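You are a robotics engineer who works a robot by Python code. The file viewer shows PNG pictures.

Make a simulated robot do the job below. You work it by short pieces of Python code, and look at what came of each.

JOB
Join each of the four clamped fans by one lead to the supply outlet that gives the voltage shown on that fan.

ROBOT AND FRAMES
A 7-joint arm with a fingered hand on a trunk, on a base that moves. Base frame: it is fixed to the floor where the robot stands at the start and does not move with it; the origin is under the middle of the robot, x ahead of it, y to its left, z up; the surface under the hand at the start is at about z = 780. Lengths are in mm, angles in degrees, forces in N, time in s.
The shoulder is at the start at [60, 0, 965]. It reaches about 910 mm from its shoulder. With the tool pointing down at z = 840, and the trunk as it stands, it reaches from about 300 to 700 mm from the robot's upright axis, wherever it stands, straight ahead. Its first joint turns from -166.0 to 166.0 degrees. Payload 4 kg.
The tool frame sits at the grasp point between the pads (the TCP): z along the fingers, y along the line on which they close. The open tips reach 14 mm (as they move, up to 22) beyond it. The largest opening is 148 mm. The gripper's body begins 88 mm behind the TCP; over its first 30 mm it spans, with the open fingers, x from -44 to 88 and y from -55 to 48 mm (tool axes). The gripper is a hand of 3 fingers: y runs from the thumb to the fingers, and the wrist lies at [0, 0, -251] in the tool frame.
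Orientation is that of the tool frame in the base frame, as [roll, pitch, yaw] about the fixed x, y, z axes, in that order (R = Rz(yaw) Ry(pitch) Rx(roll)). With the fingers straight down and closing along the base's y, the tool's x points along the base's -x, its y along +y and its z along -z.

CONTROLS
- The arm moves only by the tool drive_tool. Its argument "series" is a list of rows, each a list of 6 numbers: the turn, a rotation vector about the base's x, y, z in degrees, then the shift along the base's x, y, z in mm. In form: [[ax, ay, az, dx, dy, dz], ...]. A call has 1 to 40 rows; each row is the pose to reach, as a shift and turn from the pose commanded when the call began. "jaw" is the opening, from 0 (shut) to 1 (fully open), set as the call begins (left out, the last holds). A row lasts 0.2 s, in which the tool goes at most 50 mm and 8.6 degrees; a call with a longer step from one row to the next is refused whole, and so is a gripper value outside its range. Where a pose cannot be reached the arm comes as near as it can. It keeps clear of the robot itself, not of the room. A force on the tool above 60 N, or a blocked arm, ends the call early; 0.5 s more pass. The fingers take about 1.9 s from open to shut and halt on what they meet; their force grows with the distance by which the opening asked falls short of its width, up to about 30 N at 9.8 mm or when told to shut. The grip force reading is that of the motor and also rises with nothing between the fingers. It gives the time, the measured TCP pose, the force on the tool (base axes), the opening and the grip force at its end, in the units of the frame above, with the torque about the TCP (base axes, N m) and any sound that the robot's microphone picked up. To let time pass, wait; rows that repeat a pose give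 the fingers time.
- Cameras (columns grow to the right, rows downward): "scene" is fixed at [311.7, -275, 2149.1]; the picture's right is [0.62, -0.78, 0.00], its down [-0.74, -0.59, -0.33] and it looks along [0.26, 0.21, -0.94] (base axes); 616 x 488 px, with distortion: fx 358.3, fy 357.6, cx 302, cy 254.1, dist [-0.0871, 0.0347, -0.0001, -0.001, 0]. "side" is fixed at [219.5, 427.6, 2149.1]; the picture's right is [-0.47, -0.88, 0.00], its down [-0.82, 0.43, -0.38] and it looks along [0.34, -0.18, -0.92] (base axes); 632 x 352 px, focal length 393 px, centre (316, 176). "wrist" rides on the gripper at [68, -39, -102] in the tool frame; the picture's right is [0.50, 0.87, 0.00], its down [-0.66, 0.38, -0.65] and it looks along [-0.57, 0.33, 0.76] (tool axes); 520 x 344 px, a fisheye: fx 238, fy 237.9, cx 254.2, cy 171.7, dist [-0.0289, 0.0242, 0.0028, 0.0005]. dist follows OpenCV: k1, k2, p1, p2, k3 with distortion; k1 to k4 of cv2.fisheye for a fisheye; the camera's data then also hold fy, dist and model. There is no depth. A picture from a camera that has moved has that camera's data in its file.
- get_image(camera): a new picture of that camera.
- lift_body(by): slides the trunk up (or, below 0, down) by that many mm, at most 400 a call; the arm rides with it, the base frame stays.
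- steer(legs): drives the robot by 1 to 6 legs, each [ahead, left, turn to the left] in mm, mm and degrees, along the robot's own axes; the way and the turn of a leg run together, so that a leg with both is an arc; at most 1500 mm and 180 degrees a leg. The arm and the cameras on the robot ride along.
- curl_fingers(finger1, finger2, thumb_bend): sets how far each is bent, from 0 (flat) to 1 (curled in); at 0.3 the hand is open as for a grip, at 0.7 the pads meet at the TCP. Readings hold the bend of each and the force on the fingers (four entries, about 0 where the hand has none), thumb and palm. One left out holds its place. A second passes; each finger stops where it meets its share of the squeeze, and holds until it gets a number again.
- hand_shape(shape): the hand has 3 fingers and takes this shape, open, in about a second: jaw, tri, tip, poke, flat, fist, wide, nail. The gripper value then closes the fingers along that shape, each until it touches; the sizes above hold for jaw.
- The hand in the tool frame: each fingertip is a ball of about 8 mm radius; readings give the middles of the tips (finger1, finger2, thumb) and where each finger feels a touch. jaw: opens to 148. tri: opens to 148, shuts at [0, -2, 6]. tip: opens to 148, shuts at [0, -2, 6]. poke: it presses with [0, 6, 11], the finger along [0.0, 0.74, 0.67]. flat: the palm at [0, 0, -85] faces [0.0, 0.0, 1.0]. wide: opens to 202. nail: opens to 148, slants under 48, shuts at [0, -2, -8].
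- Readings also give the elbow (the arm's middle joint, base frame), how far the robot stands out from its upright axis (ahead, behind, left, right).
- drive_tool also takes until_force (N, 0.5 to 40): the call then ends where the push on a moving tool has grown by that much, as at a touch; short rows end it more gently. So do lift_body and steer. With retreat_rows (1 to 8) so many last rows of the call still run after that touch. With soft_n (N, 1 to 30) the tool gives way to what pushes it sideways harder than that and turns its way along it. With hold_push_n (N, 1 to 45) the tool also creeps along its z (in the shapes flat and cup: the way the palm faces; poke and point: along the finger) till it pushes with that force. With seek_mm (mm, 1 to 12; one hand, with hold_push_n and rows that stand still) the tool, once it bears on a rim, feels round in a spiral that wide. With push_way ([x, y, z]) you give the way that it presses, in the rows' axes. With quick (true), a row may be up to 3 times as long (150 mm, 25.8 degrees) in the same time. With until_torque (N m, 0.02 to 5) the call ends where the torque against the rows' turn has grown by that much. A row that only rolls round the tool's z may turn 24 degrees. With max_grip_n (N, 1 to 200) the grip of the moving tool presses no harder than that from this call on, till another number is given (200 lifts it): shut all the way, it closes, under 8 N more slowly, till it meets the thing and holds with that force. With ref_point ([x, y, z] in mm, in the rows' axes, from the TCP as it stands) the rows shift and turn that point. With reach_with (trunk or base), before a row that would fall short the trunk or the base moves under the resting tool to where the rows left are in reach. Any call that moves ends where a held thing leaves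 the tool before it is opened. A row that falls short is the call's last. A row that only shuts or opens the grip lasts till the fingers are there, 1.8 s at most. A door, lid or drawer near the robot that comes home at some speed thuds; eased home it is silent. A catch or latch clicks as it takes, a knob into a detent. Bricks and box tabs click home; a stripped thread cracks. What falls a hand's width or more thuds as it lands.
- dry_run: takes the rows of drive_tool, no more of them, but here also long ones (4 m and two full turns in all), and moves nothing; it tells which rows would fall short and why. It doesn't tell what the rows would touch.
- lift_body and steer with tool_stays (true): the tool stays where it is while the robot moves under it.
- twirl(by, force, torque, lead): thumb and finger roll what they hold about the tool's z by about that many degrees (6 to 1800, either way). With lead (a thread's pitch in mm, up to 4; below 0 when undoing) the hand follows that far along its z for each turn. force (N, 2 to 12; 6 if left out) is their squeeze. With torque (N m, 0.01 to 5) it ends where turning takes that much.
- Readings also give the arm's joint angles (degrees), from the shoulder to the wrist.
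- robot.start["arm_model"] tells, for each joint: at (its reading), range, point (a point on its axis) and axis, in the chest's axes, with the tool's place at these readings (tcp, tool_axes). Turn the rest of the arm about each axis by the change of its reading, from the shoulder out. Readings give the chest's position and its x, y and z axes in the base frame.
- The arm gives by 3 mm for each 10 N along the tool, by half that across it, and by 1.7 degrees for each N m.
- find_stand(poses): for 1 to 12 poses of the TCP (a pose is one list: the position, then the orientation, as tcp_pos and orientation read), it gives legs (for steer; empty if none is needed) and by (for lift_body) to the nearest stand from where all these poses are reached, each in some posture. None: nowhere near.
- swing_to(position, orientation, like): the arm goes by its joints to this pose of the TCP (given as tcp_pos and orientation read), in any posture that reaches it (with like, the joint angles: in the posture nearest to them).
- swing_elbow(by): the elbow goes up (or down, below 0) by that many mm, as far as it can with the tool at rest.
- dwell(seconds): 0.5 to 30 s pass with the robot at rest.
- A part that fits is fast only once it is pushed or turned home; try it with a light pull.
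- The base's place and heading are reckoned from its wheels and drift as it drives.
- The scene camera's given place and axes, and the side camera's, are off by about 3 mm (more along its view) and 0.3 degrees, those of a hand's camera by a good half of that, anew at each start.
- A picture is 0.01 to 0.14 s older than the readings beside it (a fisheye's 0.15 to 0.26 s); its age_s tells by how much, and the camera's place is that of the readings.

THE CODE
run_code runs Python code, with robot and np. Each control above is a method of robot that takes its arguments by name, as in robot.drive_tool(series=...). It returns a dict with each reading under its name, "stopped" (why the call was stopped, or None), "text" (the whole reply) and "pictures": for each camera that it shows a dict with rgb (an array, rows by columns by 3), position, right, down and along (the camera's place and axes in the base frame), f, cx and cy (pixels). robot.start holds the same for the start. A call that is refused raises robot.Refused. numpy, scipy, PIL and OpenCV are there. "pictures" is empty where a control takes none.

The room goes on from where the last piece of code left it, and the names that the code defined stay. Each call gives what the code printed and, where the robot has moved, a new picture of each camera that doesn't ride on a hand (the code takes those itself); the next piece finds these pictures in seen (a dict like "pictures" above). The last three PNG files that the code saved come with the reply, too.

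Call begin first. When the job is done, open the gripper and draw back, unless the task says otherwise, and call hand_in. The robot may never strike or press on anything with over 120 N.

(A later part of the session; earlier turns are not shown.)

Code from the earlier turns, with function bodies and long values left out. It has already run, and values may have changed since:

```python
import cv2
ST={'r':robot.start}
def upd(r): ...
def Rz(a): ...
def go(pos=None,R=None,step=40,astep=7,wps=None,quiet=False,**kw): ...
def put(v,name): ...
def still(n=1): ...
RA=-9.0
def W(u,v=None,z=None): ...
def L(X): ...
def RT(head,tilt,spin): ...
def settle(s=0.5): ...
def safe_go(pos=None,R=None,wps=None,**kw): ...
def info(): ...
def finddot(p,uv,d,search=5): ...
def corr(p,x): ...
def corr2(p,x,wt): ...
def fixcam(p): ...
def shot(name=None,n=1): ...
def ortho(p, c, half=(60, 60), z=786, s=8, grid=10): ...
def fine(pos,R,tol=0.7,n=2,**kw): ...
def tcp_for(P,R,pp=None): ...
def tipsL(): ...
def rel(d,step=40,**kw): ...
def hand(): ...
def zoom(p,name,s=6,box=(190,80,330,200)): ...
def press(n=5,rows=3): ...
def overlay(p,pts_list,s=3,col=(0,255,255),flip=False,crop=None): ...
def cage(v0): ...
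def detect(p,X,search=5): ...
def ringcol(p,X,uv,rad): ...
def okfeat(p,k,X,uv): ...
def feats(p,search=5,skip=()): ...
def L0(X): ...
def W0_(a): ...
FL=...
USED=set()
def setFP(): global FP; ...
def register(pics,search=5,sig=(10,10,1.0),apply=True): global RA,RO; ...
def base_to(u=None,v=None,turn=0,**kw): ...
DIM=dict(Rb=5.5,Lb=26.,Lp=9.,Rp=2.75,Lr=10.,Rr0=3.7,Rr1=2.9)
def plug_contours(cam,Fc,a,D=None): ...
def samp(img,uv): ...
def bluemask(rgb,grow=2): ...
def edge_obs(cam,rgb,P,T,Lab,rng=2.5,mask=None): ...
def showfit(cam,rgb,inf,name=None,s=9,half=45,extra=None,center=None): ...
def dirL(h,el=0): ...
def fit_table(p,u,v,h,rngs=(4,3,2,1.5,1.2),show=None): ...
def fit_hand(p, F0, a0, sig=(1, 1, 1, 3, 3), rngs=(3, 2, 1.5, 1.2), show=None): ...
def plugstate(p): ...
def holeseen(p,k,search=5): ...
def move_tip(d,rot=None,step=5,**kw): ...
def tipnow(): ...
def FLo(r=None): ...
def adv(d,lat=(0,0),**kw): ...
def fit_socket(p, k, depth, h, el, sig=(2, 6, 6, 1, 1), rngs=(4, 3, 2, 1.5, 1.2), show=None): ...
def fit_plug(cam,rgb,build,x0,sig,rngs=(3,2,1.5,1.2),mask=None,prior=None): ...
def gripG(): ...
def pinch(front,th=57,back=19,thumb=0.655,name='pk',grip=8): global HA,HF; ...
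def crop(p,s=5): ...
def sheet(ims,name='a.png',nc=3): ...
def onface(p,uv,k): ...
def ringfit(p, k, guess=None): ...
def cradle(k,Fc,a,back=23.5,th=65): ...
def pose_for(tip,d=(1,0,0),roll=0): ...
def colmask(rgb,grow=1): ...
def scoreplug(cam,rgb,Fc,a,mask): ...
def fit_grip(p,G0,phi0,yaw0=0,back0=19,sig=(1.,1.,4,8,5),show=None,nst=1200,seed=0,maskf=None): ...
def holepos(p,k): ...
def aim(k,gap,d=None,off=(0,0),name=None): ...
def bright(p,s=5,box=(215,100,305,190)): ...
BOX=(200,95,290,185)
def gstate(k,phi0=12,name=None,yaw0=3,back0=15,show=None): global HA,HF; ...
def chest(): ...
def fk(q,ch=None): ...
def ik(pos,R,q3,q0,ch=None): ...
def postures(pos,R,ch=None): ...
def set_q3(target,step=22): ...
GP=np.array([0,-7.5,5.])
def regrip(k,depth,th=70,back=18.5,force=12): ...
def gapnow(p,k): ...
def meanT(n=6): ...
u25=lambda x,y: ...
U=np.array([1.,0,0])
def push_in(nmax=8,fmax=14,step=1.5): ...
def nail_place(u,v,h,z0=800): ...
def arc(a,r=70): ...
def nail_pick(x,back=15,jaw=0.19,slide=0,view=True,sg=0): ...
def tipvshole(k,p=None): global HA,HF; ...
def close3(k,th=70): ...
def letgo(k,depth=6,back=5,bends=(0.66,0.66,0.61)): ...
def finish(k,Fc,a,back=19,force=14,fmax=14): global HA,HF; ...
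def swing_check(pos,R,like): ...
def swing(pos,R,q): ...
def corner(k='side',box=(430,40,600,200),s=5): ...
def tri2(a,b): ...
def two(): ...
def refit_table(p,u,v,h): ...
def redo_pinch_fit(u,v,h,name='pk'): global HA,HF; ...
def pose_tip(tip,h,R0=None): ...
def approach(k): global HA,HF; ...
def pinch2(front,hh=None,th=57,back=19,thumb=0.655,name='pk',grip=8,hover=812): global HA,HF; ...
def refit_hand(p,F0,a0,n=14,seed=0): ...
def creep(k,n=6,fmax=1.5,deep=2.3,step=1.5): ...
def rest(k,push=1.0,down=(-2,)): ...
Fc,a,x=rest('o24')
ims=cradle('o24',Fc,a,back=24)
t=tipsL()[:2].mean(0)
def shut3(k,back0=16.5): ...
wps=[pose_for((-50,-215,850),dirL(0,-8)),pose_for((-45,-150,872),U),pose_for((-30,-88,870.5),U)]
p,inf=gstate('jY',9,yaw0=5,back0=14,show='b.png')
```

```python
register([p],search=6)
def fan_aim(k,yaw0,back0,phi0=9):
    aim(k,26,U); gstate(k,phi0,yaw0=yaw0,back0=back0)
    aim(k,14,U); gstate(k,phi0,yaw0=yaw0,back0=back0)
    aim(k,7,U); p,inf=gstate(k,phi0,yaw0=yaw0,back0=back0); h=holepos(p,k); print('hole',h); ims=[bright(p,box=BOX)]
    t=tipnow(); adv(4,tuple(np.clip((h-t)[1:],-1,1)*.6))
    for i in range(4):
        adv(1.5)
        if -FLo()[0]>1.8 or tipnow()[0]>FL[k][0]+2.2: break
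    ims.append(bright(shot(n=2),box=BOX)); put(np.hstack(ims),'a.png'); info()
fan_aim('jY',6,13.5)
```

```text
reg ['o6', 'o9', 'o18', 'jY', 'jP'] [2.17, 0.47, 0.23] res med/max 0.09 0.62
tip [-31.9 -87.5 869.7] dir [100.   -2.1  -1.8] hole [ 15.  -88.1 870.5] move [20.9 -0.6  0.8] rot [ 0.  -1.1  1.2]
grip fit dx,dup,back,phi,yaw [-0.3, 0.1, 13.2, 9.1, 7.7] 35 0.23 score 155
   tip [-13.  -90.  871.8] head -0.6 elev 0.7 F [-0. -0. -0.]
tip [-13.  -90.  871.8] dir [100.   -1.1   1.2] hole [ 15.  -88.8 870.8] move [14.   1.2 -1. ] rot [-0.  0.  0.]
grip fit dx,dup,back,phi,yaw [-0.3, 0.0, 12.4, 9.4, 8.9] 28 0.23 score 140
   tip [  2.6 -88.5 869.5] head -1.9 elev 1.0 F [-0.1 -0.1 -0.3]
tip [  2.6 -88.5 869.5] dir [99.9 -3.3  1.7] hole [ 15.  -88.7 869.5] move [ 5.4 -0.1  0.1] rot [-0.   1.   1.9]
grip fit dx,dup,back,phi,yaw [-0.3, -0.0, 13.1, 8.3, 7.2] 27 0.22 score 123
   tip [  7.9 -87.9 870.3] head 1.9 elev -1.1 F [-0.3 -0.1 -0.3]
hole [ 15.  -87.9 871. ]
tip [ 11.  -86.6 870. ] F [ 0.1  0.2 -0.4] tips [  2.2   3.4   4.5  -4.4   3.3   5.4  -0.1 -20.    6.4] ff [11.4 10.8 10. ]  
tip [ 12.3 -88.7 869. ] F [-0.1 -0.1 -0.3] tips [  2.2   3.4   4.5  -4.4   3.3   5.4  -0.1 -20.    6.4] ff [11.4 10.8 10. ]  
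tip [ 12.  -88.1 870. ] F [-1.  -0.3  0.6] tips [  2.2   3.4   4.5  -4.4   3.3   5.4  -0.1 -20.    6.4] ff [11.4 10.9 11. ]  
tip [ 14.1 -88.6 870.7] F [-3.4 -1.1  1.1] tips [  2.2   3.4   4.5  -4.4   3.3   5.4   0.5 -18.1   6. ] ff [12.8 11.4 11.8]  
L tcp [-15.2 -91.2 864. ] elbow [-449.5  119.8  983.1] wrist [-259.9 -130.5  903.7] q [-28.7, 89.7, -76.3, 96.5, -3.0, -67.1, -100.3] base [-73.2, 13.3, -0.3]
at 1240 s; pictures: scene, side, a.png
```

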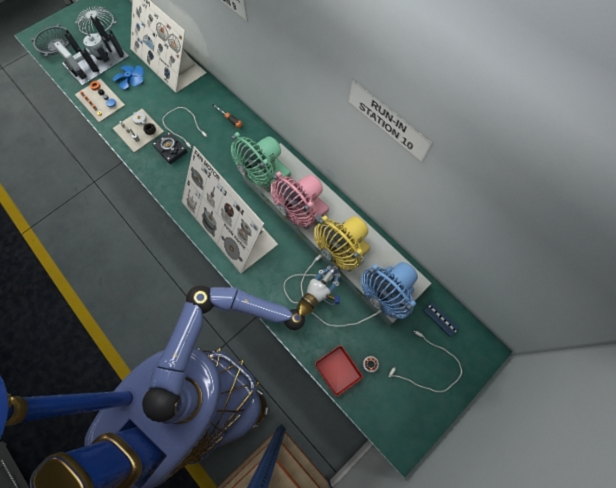

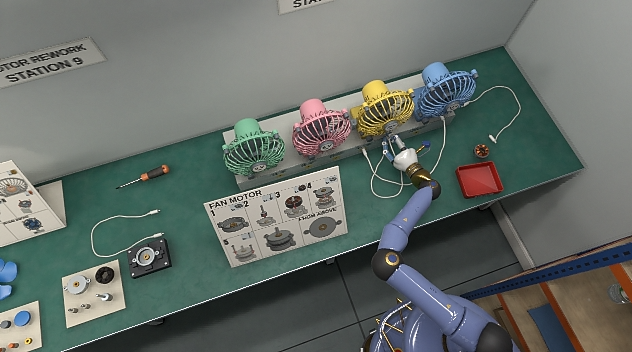

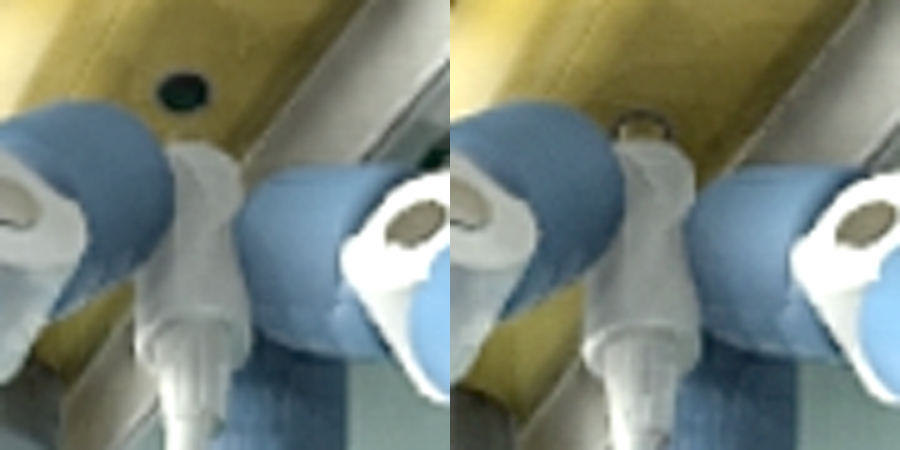

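```python
def push(k,n=8,fmax=13,step=1.4,gain=.5):
    sn=False
    for i in range(n):
        F=FLo(); r=adv(step,(np.clip(F[1]*gain,-1,1),np.clip(F[2]*gain,-1,1)))
        if 'snap' in r['text']: sn=True; break
        if -FLo()[0]>fmax: break
    print('SNAPPED' if sn else 'no snap',tipsL().ravel(),ST['r']['touch']); return sn
adv(0.3,(-1.2,1.2)); push('jY',n=3,fmax=7)
p,inf=gstate('jY',9,yaw0=7,back0=14); put(bright(p,box=BOX),'a.png')
```

```text
tip [ 14.6 -89.4 870.1] F [-2.2 -0.7 -0.3] tips [  2.2   3.4   4.5  -4.4   3.3   5.4   0.5 -18.1   6. ] ff [12.2 11.5 10.3]  
tip [ 15.7 -90.2 872.3] F [-4.3 -0.4 -0.7] tips [  2.9   2.3   5.   -4.4   3.3   5.4   0.5 -18.1   6. ] ff [13.2 12.4 11.3]  
tip [ 16.8 -90.5 872.4] F [-7.4 -0.2 -0.1] tips [  2.9   2.3   5.   -5.3   2.6   5.1   0.5 -18.1   6. ] ff [16.  12.7 11.8]  
no snap [ -7.5 -95.2 862.6  -8.7 -87.1 862.4  -3.6 -92.4 882.6] [[-1.1, -0.2, 5.7], [-1.4, -0.6, 5.1], [-0.9, -14.1, 6.3]]
grip fit dx,dup,back,phi,yaw [-0.6, 0.9, 12.9, 6.6, 9.0] 18 0.24 score 84
   tip [ 16.7 -91.3 872.1] head 0.1 elev -2.8 F [-7.4 -0.2 -0.1]
at 1243 s; pictures: scene, side, a.png
```

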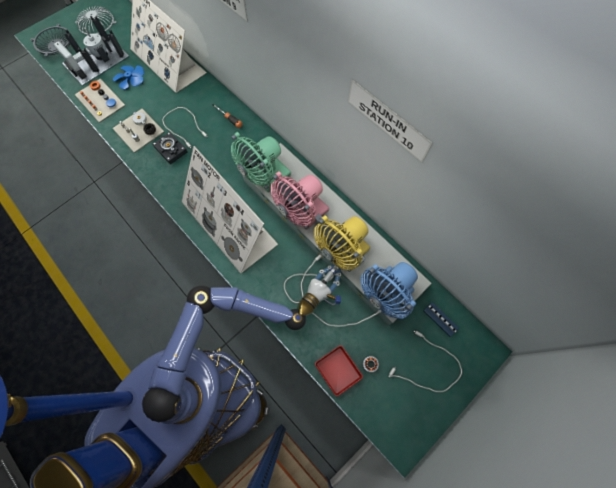

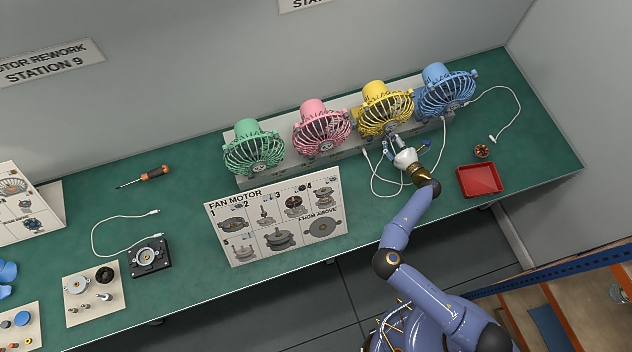

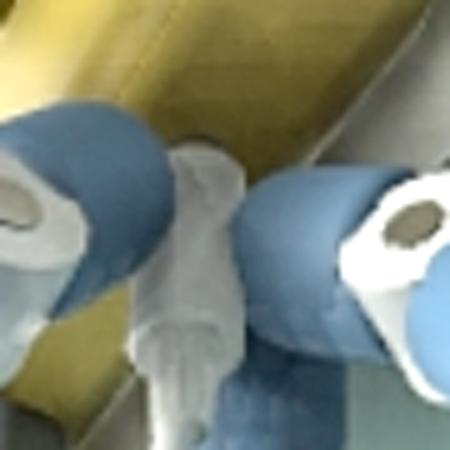

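```python
sn=push('jY',n=7,fmax=13,gain=.3); put(bright(shot(n=2),box=BOX),'a.png')
```

```text
tip [ 16.5 -90.9 871.7] F [-9.3 -0.7 -0.9] tips [  2.9   2.3   5.   -5.3   2.6   5.1   0.5 -18.1   6. ] ff [15.9 13.3 11.7]  
tip [ 17.  -91.  871.5] F [-10.8  -0.6   0.9] tips [  2.9   2.3   5.   -6.    1.6   4.9   0.5 -18.1   6. ] ff [17.4 13.6 12.6]  
tip [ 18.1 -89.7 871.8] F [-13.1   0.4   0.7] tips [  2.9   2.3   5.   -6.    1.6   4.9   0.5 -18.1   6. ] ff [17.3 15.9 13.1]  
no snap [ -5.6 -93.9 862.3  -7.  -85.1 863.1  -1.9 -91.1 882.3] [[0.7, 0.1, 5.0], [-3.0, 0.5, 5.1], [-1.6, -14.1, 5.5]]
at 1246 s; pictures: scene, side, a.png
```

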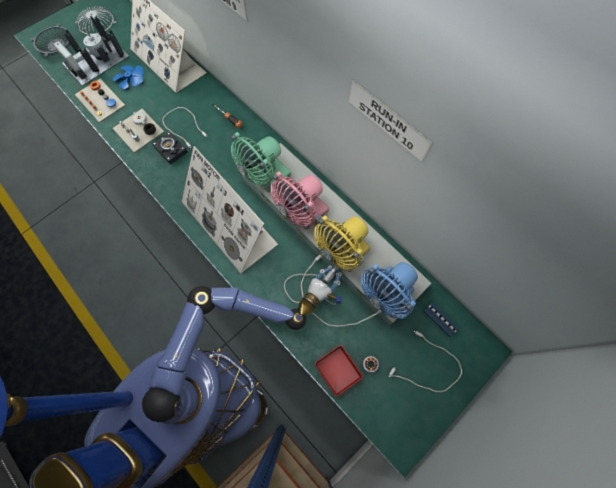

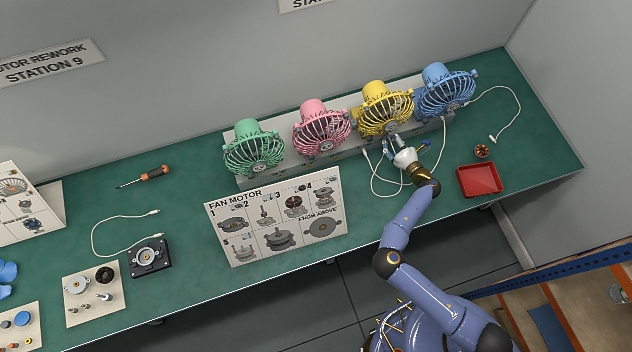

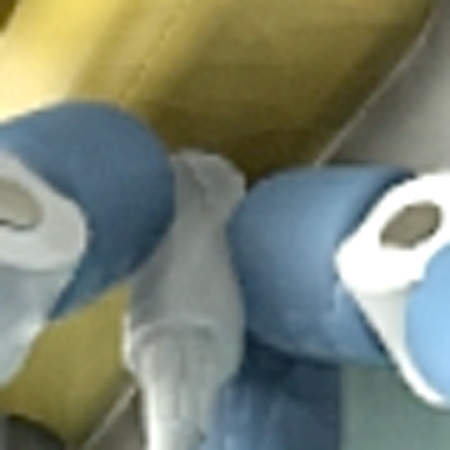

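```python
Fc,a,x=letgo('jY',5.5,back=8,bends=(0.678,0.678,0.61))
def refit_socket(p,k,depth,h=0,el=0,sig=(2,3,3,1.5,1.5)):
    best=None
    def build(x):
        a=dirL(x[1],x[2]); tip=np.array(FL[k])+[x[0],x[3],x[4]]; return W(tip-DIM['Lp']*a),Rz(RA)@a
    for dd in(-2,0,2):
        for dv,dz in((0,0),(-2,0),(2,0),(0,2),(0,-2)):
            x0=np.array([depth+dd,h,el,dv,dz],float)
            x,inf=fit_plug(p,p['rgb'],build,x0,np.array(sig,float),(3,2,1.5,1.2),prior=np.array([depth,h,el,0,0.])); s=inf['n']-40*inf['rms']
            if best is None or s>best[0]: best=(s,x,inf)
    s,x,inf=best; Fc,a=build(x); print('socket refit depth,head,elev,dv,dz',np.round(x,1),inf['n'],round(inf['rms'],2)); showfit(p,p['rgb'],inf,'a.png'); return L(Fc),a@Rz(RA),x
p=shot(n=3); Fc,a,x=refit_socket(p,'jY',5.5); put(cv2.resize(p['rgb'],None,fx=2,fy=2,interpolation=cv2.INTER_CUBIC),'b.png')
```

```text
tip [ 17.7 -89.8 871.9] F [-7.4  0.3 -0.5] tips [  2.9   2.3   5.   -6.    1.6   4.9   0.5 -18.1   6. ] ff [16.6 14.6 12.4]  
tip [ 17.4 -89.8 872.5] F [-3.   0.2  0.1] tips [  2.9   2.3   5.   -4.7   3.3   4.7   0.5 -18.1   6. ] ff [16.5 12.8 11.2]  
tips [[12.1, 4.5, 6.4], [-10.1, 5.7, 5.3], [0.4, -24.8, 7.1]] bend [0.67, 0.68, 0.61] ff [2.2, 0.1, 0.0, 0.1, 0.0, 0.0] gf 1.4 F [-1.6, 0.5, 0.4] touch [[12.5, 10.0, 14.6], None, None]
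socket fit depth,head,elev,dv,dz [5.1, 0.7, -1.7, -1.1, 0.5] 60 0.23
socket refit depth,head,elev,dv,dz [ 4.6  1.1 -1.9 -1.4  0.7] 62 0.22
at 1251 s; pictures: scene, side, a.png, b.png
```

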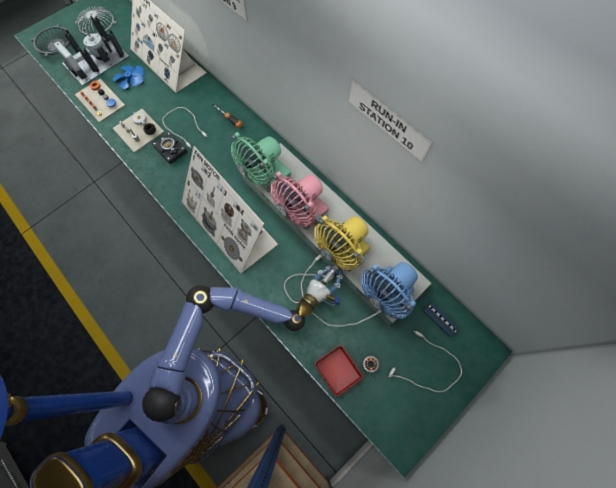

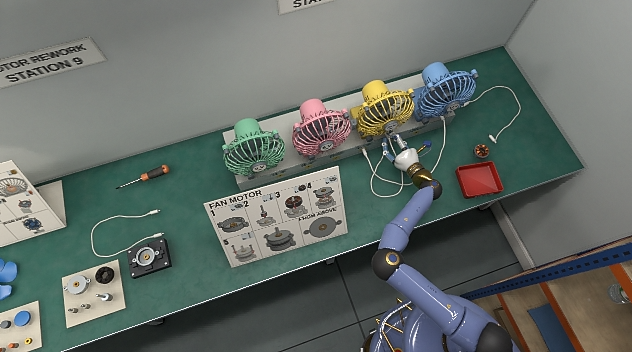

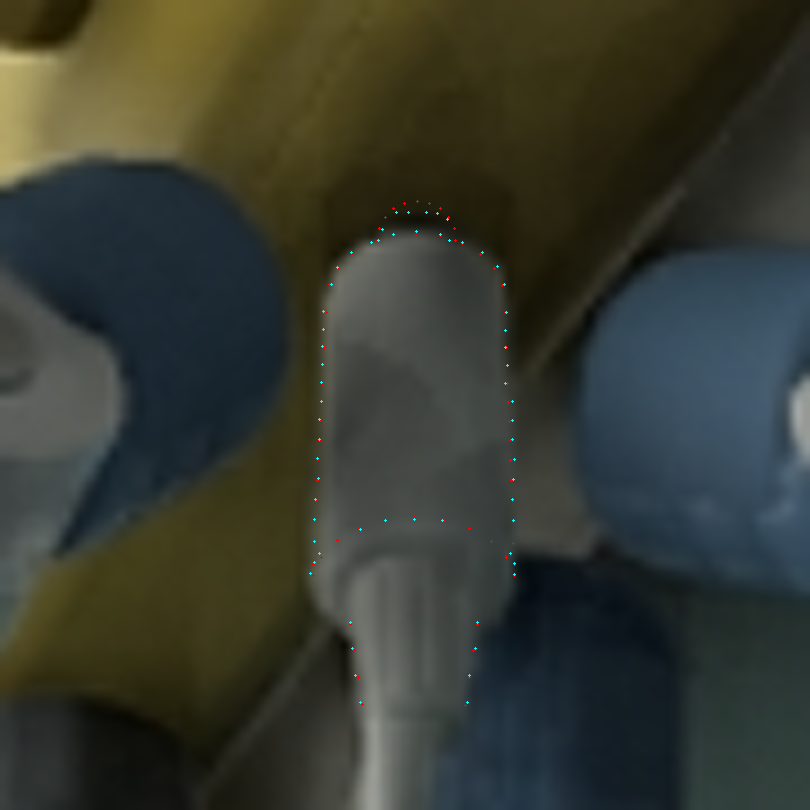

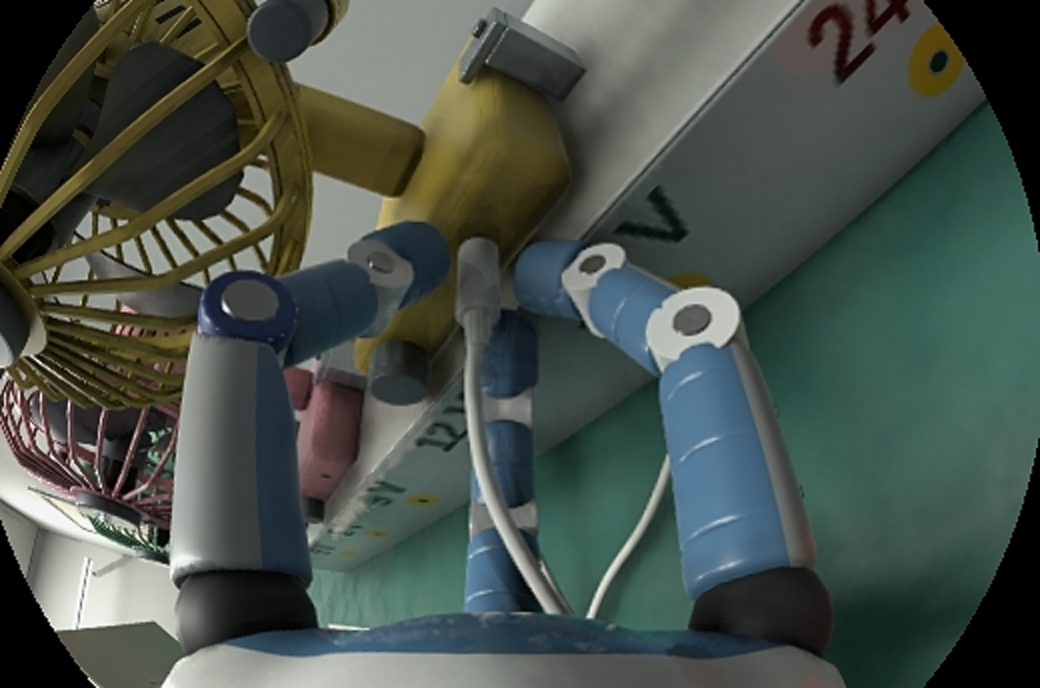

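```python
def square_on(k,Fc,a,th=82,back=21):
    R=RT(0,th,-90); T=tcp_for(W(Fc-(back+2)*a),R,GP); go(T,R,step=3,astep=2,quiet=True); fine(T,R); settle(); hand()
    p=shot(n=3); return refit_socket(p,k,Fc[0]+9.5-FL[k][0])
Fc,a,x=square_on('jY',Fc,a); print(tipsL())
finish('jY',Fc,np.array([1.,0,0]),back=21,fmax=15)
```

```text
tips [[10.8, 7.3, 6.2], [-11.7, 6.4, 6.5], [0.4, -24.8, 7.1]] bend [0.67, 0.67, 0.61] ff [0.0, 0.1, 0.0, 0.0, 0.0, 0.0] gf 0.1 F [0.1, 0.4, 1.0] touch None
socket refit depth,head,elev,dv,dz [ 3.9 -1.7  1.2 -1.1  1. ] 64 0.23
[[ -13.8 -100.5  857.9]
 [ -13.4  -78.   858.8]
 [  -8.4  -90.2  889.6]]
to grip [ 1.3  1.  -1.5]
tips [[5.8, 4.2, 6.0], [-7.0, 4.7, 6.1], [0.5, -19.4, 6.4]] bend [0.7, 0.7, 0.65] ff [0.1, 7.6, 0.0, 0.0, 6.0, 0.0] gf 4.8 F [-1.4, 1.7, 1.6] touch [None, [-2.6, 0.8, 6.7], [-1.1, -13.7, 6.8]]
[-2.1  0.1  1.4]
tips [[5.3, 2.9, 6.0], [-6.5, 3.4, 6.3], [-0.2, -17.6, 6.3]] bend [0.71, 0.7, 0.65] ff [13.0, 14.4, 0.1, 0.0, 14.1, 0.1] gf 13.7 F [-0.2, -1.0, 2.4] touch [[1.8, 0.9, 5.3], [-1.8, 1.2, 5.1], [-1.1, -13.0, 6.8]]
[-0.8  0.   1.6]
tip [ 19.1 -88.9 871.1] F [-2.7  0.3  2.8] tips [  4.4   2.9   4.8  -6.5   3.4   6.3  -0.2 -17.6   6.3] ff [14.  16.2 14.9]  
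tip [ 19.4 -88.9 871.4] F [-6.3  0.2  1.7] tips [  4.4   2.9   4.8  -6.5   3.4   6.3  -0.2 -17.6   6.3] ff [14.6 17.3 14.9]  
tip [ 19.9 -89.7 869.7] F [-9.7  0.9  1.5] tips [  4.4   2.9   4.8  -6.5   3.4   6.3  -0.4 -16.7   6. ] ff [15.5 18.4 14.9]  
tip [ 21.8 -89.6 870.7] F [-12.3   0.8   1.9] tips [  4.4   2.9   4.8  -6.5   3.4   6.3  -0.1 -18.4   5.2] ff [16.  20.2 15.8]  
tip [ 22.7 -89.3 870.2] F [-12.5   0.8   3.3] tips [  4.4   2.9   4.8  -6.    2.9   5.2  -0.1 -18.4   5.2] ff [ 0.  24.2 15.6]  
tip [ 24.8 -89.1 872. ] F [-11.9  -0.8   1.9] tips [  4.6   2.7   5.   -6.    2.9   5.2  -0.1 -18.4   5.2] ff [16.5 23.8 14.7]  ['heard: snap']
tip [ 25.7 -89.6 871.4] F [-11.5  -0.4   2. ] tips [  4.6   2.7   5.   -6.    2.9   5.2  -0.1 -18.4   5.2] ff [16.5 23.8 15.4]  
SNAPPED [ -6.3 -95.5 862.4  -6.1 -84.9 862.2  -3.2 -90.9 883.3] [[0.8, -0.4, 4.7], [-3.7, 1.9, 6.8], [-1.5, -13.4, 6.6]]
at 1269 s; pictures: scene, side, a.png
```

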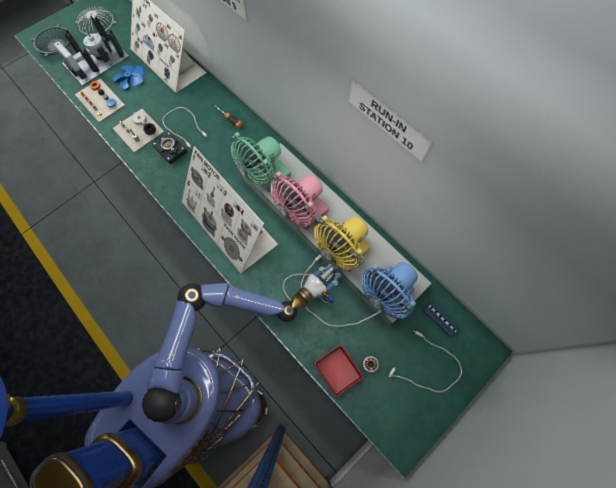

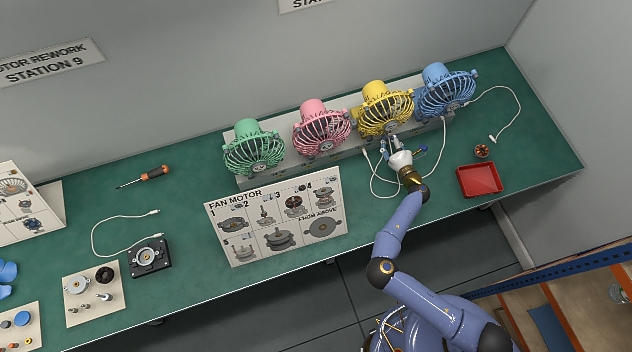

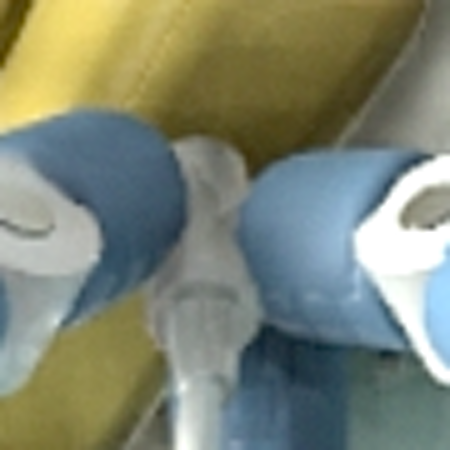

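```python
Fc,a,x=letgo('jY',9,back=10,bends=(0.678,0.678,0.61)); p=shot(n=3); Fc,a,x=refit_socket(p,'jY',9)
upd(robot.curl_fingers(finger1=0.6,finger2=0.6,thumb_bend=0.58)); USED.add('jY')
rel([-65,0,6],step=8,until_force=3); settle(); i1=shot()['rgb']
rel([-30,0,50],step=10,until_force=3); settle(); i2=shot()['rgb']; info(); put(np.hstack([i1,i2]),'b.png')
```

```text
tip [ 25.4 -89.5 871.5] F [-5.5 -0.9  1.3] tips [  5.    2.7   5.1  -6.    2.9   5.2  -0.1 -18.4   5.2] ff [16.5 23.2 14. ]  
tip [ 24.4 -89.3 872.3] F [-1.1 -0.5  0.8] tips [  5.    2.7   5.1  -6.    2.9   5.2   0.7 -18.5   6.1] ff [15.8 22.3 13.5]  
tips [[10.9, 6.3, 6.2], [-11.0, 5.9, 6.4], [-0.2, -24.4, 5.3]] bend [0.68, 0.68, 0.61] ff [1.7, 0.2, 0.1, 0.0, 0.0, 0.1] gf 1.0 F [-2.7, -0.1, 0.0] touch [[6.7, 9.6, 14.3], None, None]
socket fit depth,head,elev,dv,dz [8.8, -1.3, -0.9, -2.0, 0.1] 66 0.27
socket refit depth,head,elev,dv,dz [ 8.3 -1.  -1.  -2.1  0.2] 69 0.28
t 1275.7 pos [694.1, -130.3, 867.9] ori [-98.1, 0.1, -98.6] F [-0.6, 1.1, 1.0] w 35.2 gf 0.1 stop: stopped in row 2: the held thing left the tool; the commanded pose is now the measured one
t 1279.1 pos [664.8, -125.6, 917.3] ori [-98.3, 0.2, -98.5] F [-0.9, 0.7, -2.4] w 34.9 gf 0.8 stop: None
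L tcp [-49.1 -89.3 916.8] elbow [-487.   166.9 1023.5] wrist [-297.5  -89.5  953. ] q [-38.5, 83.2, -79.0, 108.2, -5.3, -59.3, -99.7] base [-73.2, 13.3, -0.3]
at 1280 s; pictures: scene, side, a.png, b.png
```

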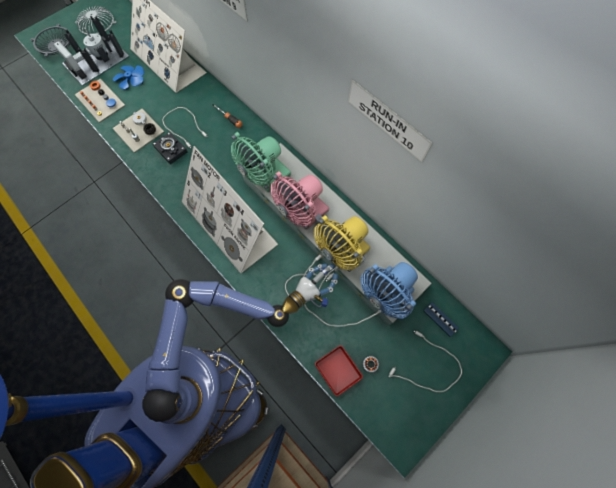

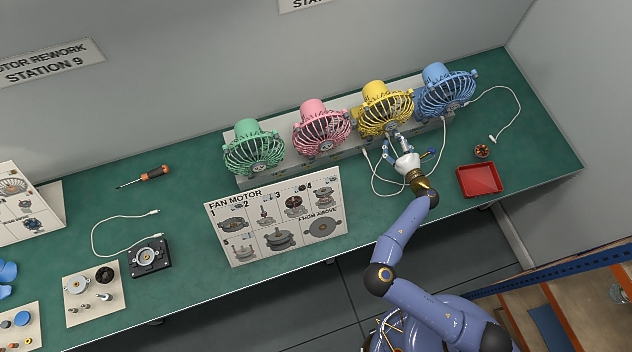

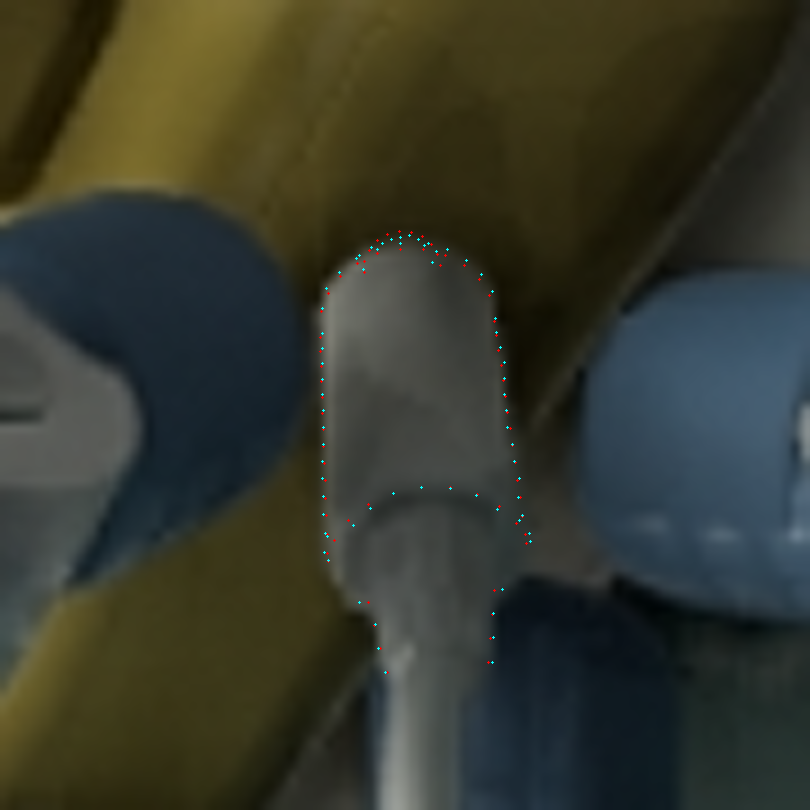

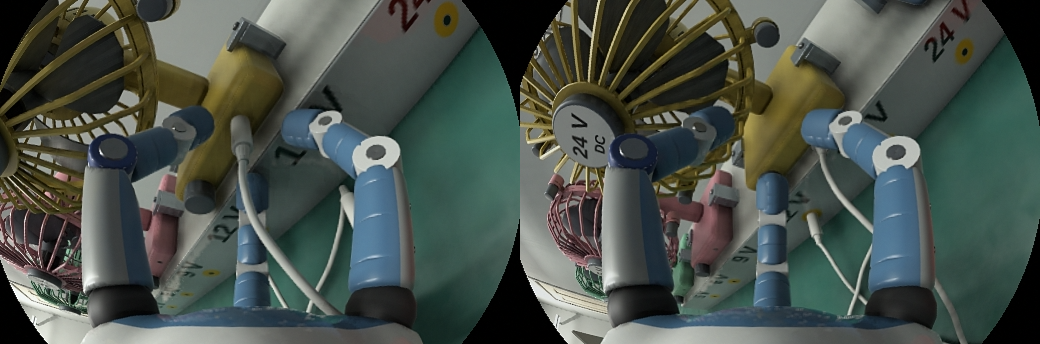

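```python
hand(); print(tipsL())
rel([-25,0,-6],step=5); rel([-50,0,10],step=10,quiet=True); settle(); hand(); info()
wps=[(W(-170,-100,930),RT(0,55,-90)),(W(-150,-110,900),RT(0,20,-90))]
safe_go(wps=wps,step=20,quiet=True); settle(); info()
p=shot('c1v',n=2); put(np.hstack([ortho(p,(-130,-90),(150,170),z=784,s=2.4,grid=50),cv2.resize(p['rgb'],(1088,720))]),'a.png')
```

```text
tips [[23.5, 12.5, 6.3], [-22.7, 13.5, 6.1], [-0.2, -32.0, 5.9]] bend [0.6, 0.6, 0.57] ff [0.0, 0.1, 0.0, 0.0, 3.5, 0.0] gf 1.5 F [-2.8, 0.2, -2.9] touch [None, None, [-5.2, -34.3, 14.9]]
[[ -44.7 -112.8  903.5]
 [ -45.   -66.6  902.6]
 [ -38.7  -89.2  947.6]]
t 1281.2 pos [639.1, -123.2, 911.3] ori [-98.0, 0.1, -98.6] F [0.7, -0.5, -0.5] w 35.8 gf 0.1 stop: None
tips [[23.5, 12.5, 6.3], [-22.7, 13.5, 6.1], [-0.2, -32.0, 5.9]] bend [0.6, 0.6, 0.57] ff [0.0, 0.0, 0.0, 0.0, 0.0, 0.0] gf 0.0 F [-0.5, 0.9, -0.1] touch None
L tcp [-122.7  -90.6  919.2] elbow [-512.8  191.4 1028. ] wrist [-371.2  -90.7  954.1] q [-45.2, 81.9, -79.6, 124.6, -4.6, -68.9, -100.9] base [-73.2, 13.3, -0.3]
L tcp [-150.6 -109.2  902. ] elbow [-472.5  110.2 1115.7] wrist [-235.2 -108.6 1138.3] q [-30.0, 67.4, -89.9, 86.9, -97.6, -78.0, -49.9] base [-73.2, 13.3, -0.3]
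at 1286 s; pictures: scene, side, a.png
```

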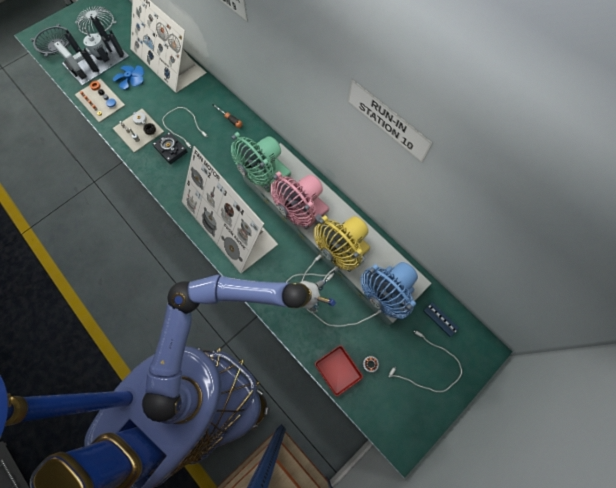

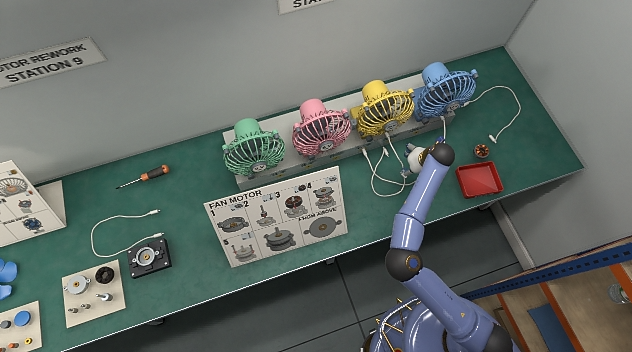

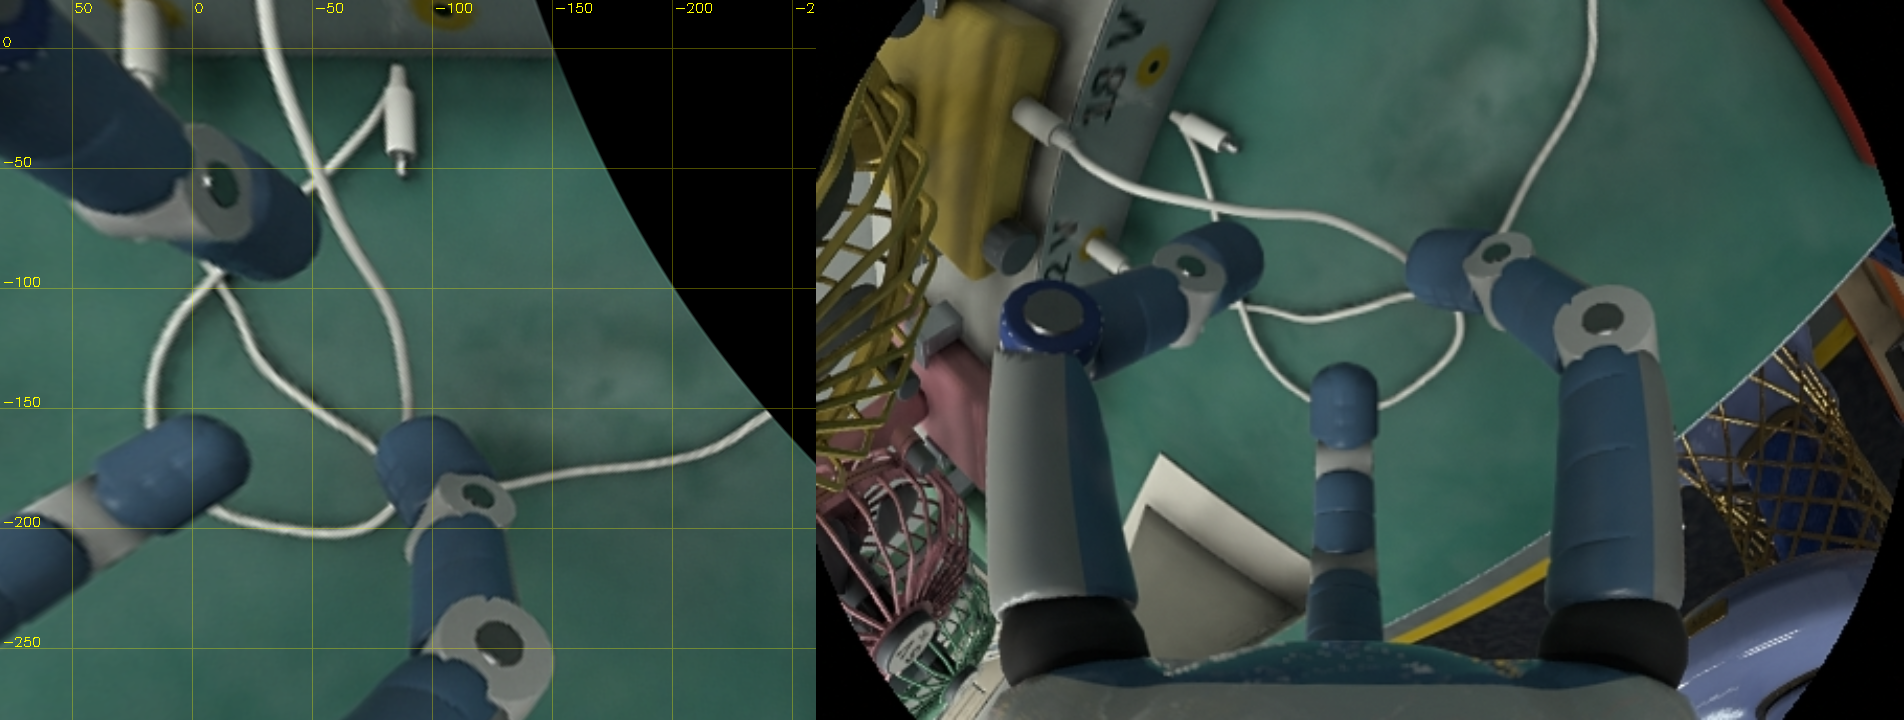

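```python
x1,inf=refit_table(p,-43,-87,182)
upd(robot.drive_tool(series=still(1),max_grip_n=8)); upd(robot.curl_fingers(finger1=0.6,finger2=0.5,thumb_bend=0.655)); hand()
R=RT(8,55,-90); F2=np.array(ST['r']['fingertips'][1])
wps=[(tcp_for(W(-110,-85,860),RT(8,45,-90),F2),RT(8,45,-90)),(tcp_for(W(-52,-72,812),R,F2),R)]
safe_go(wps=wps,step=10,astep=4,quiet=True,until_force=3); settle(); print(tipsL(),FLo()); info()
p=shot(n=2); put(np.hstack([ortho(p,(-55,-90),(55,60),z=785,s=6),cv2.resize(p['rgb'],(998,660))]),'a.png')
```

```text
refit [-45.6 -88.6 185.2] 60 0.34
tips [[23.3, 13.8, 5.9], [-33.9, 20.6, 5.7], [0.5, -18.2, 6.3]] bend [0.6, 0.53, 0.65] ff [0.1, 0.1, 0.1, 0.0, 0.0, 0.1] gf 0.1 F [-0.2, -0.8, 0.8] touch None
[[ -41.8 -128.1  816.8]
 [ -55.6  -67.6  809.5]
 [ -27.2 -102.6  841.8]] [-0.2  0.4  0.4]
L tcp [ -42.1 -104.6  831.4] elbow [-449.8  101.2 1062.4] wrist [-245.4 -133.3  975.7] q [-26.1, 75.0, -73.4, 94.5, -45.6, -58.9, -89.7] base [-73.2, 13.3, -0.3]
at 1294 s; pictures: scene, side, a.png
```

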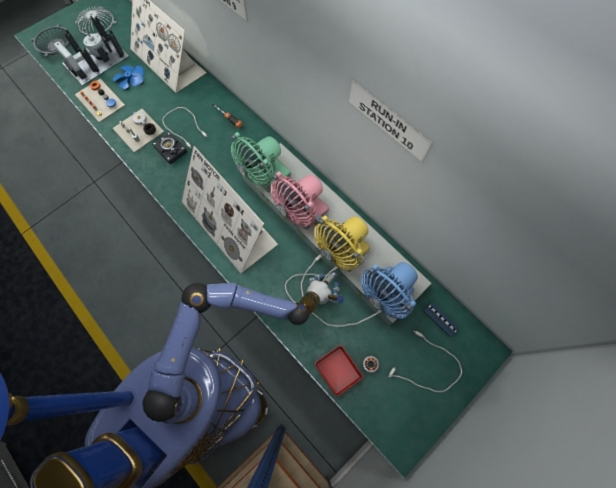

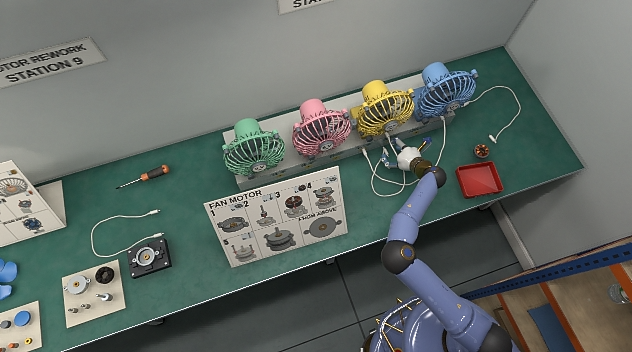

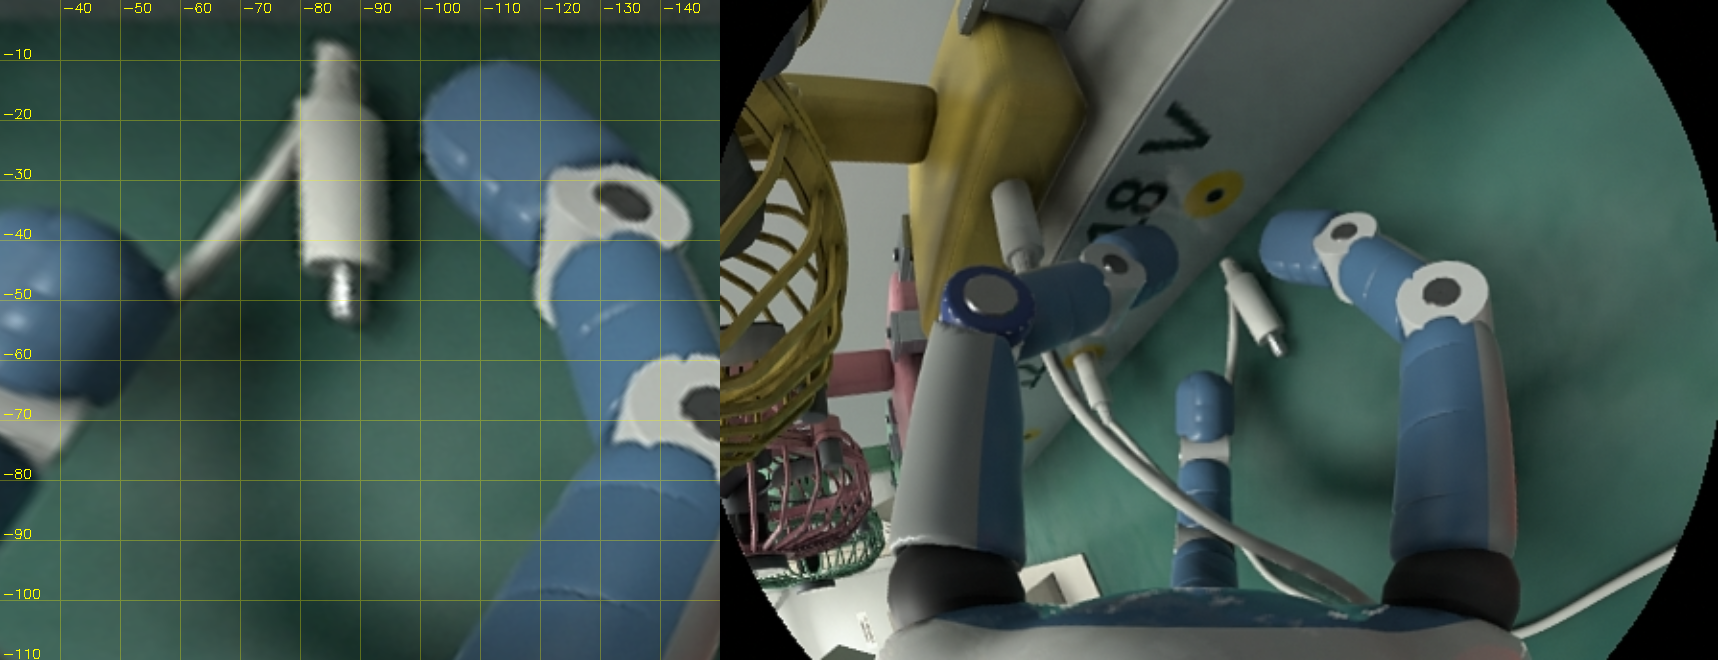

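```python
p=shot('now',n=2)
put(cv2.resize(p['rgb'],None,fx=2.5,fy=2.5,interpolation=cv2.INTER_CUBIC),'a.png')
put(ortho(p,(-70,-100),(90,110),z=786,s=5),'b.png')
q=robot.get_image(camera='side')['pictures']['side']; q2=robot.get_image(camera='scene')['pictures']['scene']
put(np.vstack([cv2.resize(q['rgb'],(1264,704),interpolation=cv2.INTER_CUBIC),cv2.resize(q2['rgb'],(1264,1001),interpolation=cv2.INTER_CUBIC)]),'c.png')
info(); hand(); print(tipsL())
```

```text
L tcp [ -42.1 -104.6  831.4] elbow [-449.8  101.2 1062.4] wrist [-245.4 -133.3  975.7] q [-26.1, 75.0, -73.4, 94.5, -45.6, -58.9, -89.7] base [-73.2, 13.3, -0.3]
tips [[23.3, 13.8, 5.9], [-38.5, 22.6, 5.9], [0.2, -17.1, 6.3]] bend [0.6, 0.5, 0.65] ff [0.0, 0.0, 0.0, 0.1, 0.0, 0.0] gf 0.1 F [0.6, -0.5, 0.5] touch None
[[ -41.8 -128.1  816.8]
 [ -55.6  -67.6  809.5]
 [ -27.2 -102.6  841.8]]
at 1294 s; pictures: a.png, b.png, c.png
```

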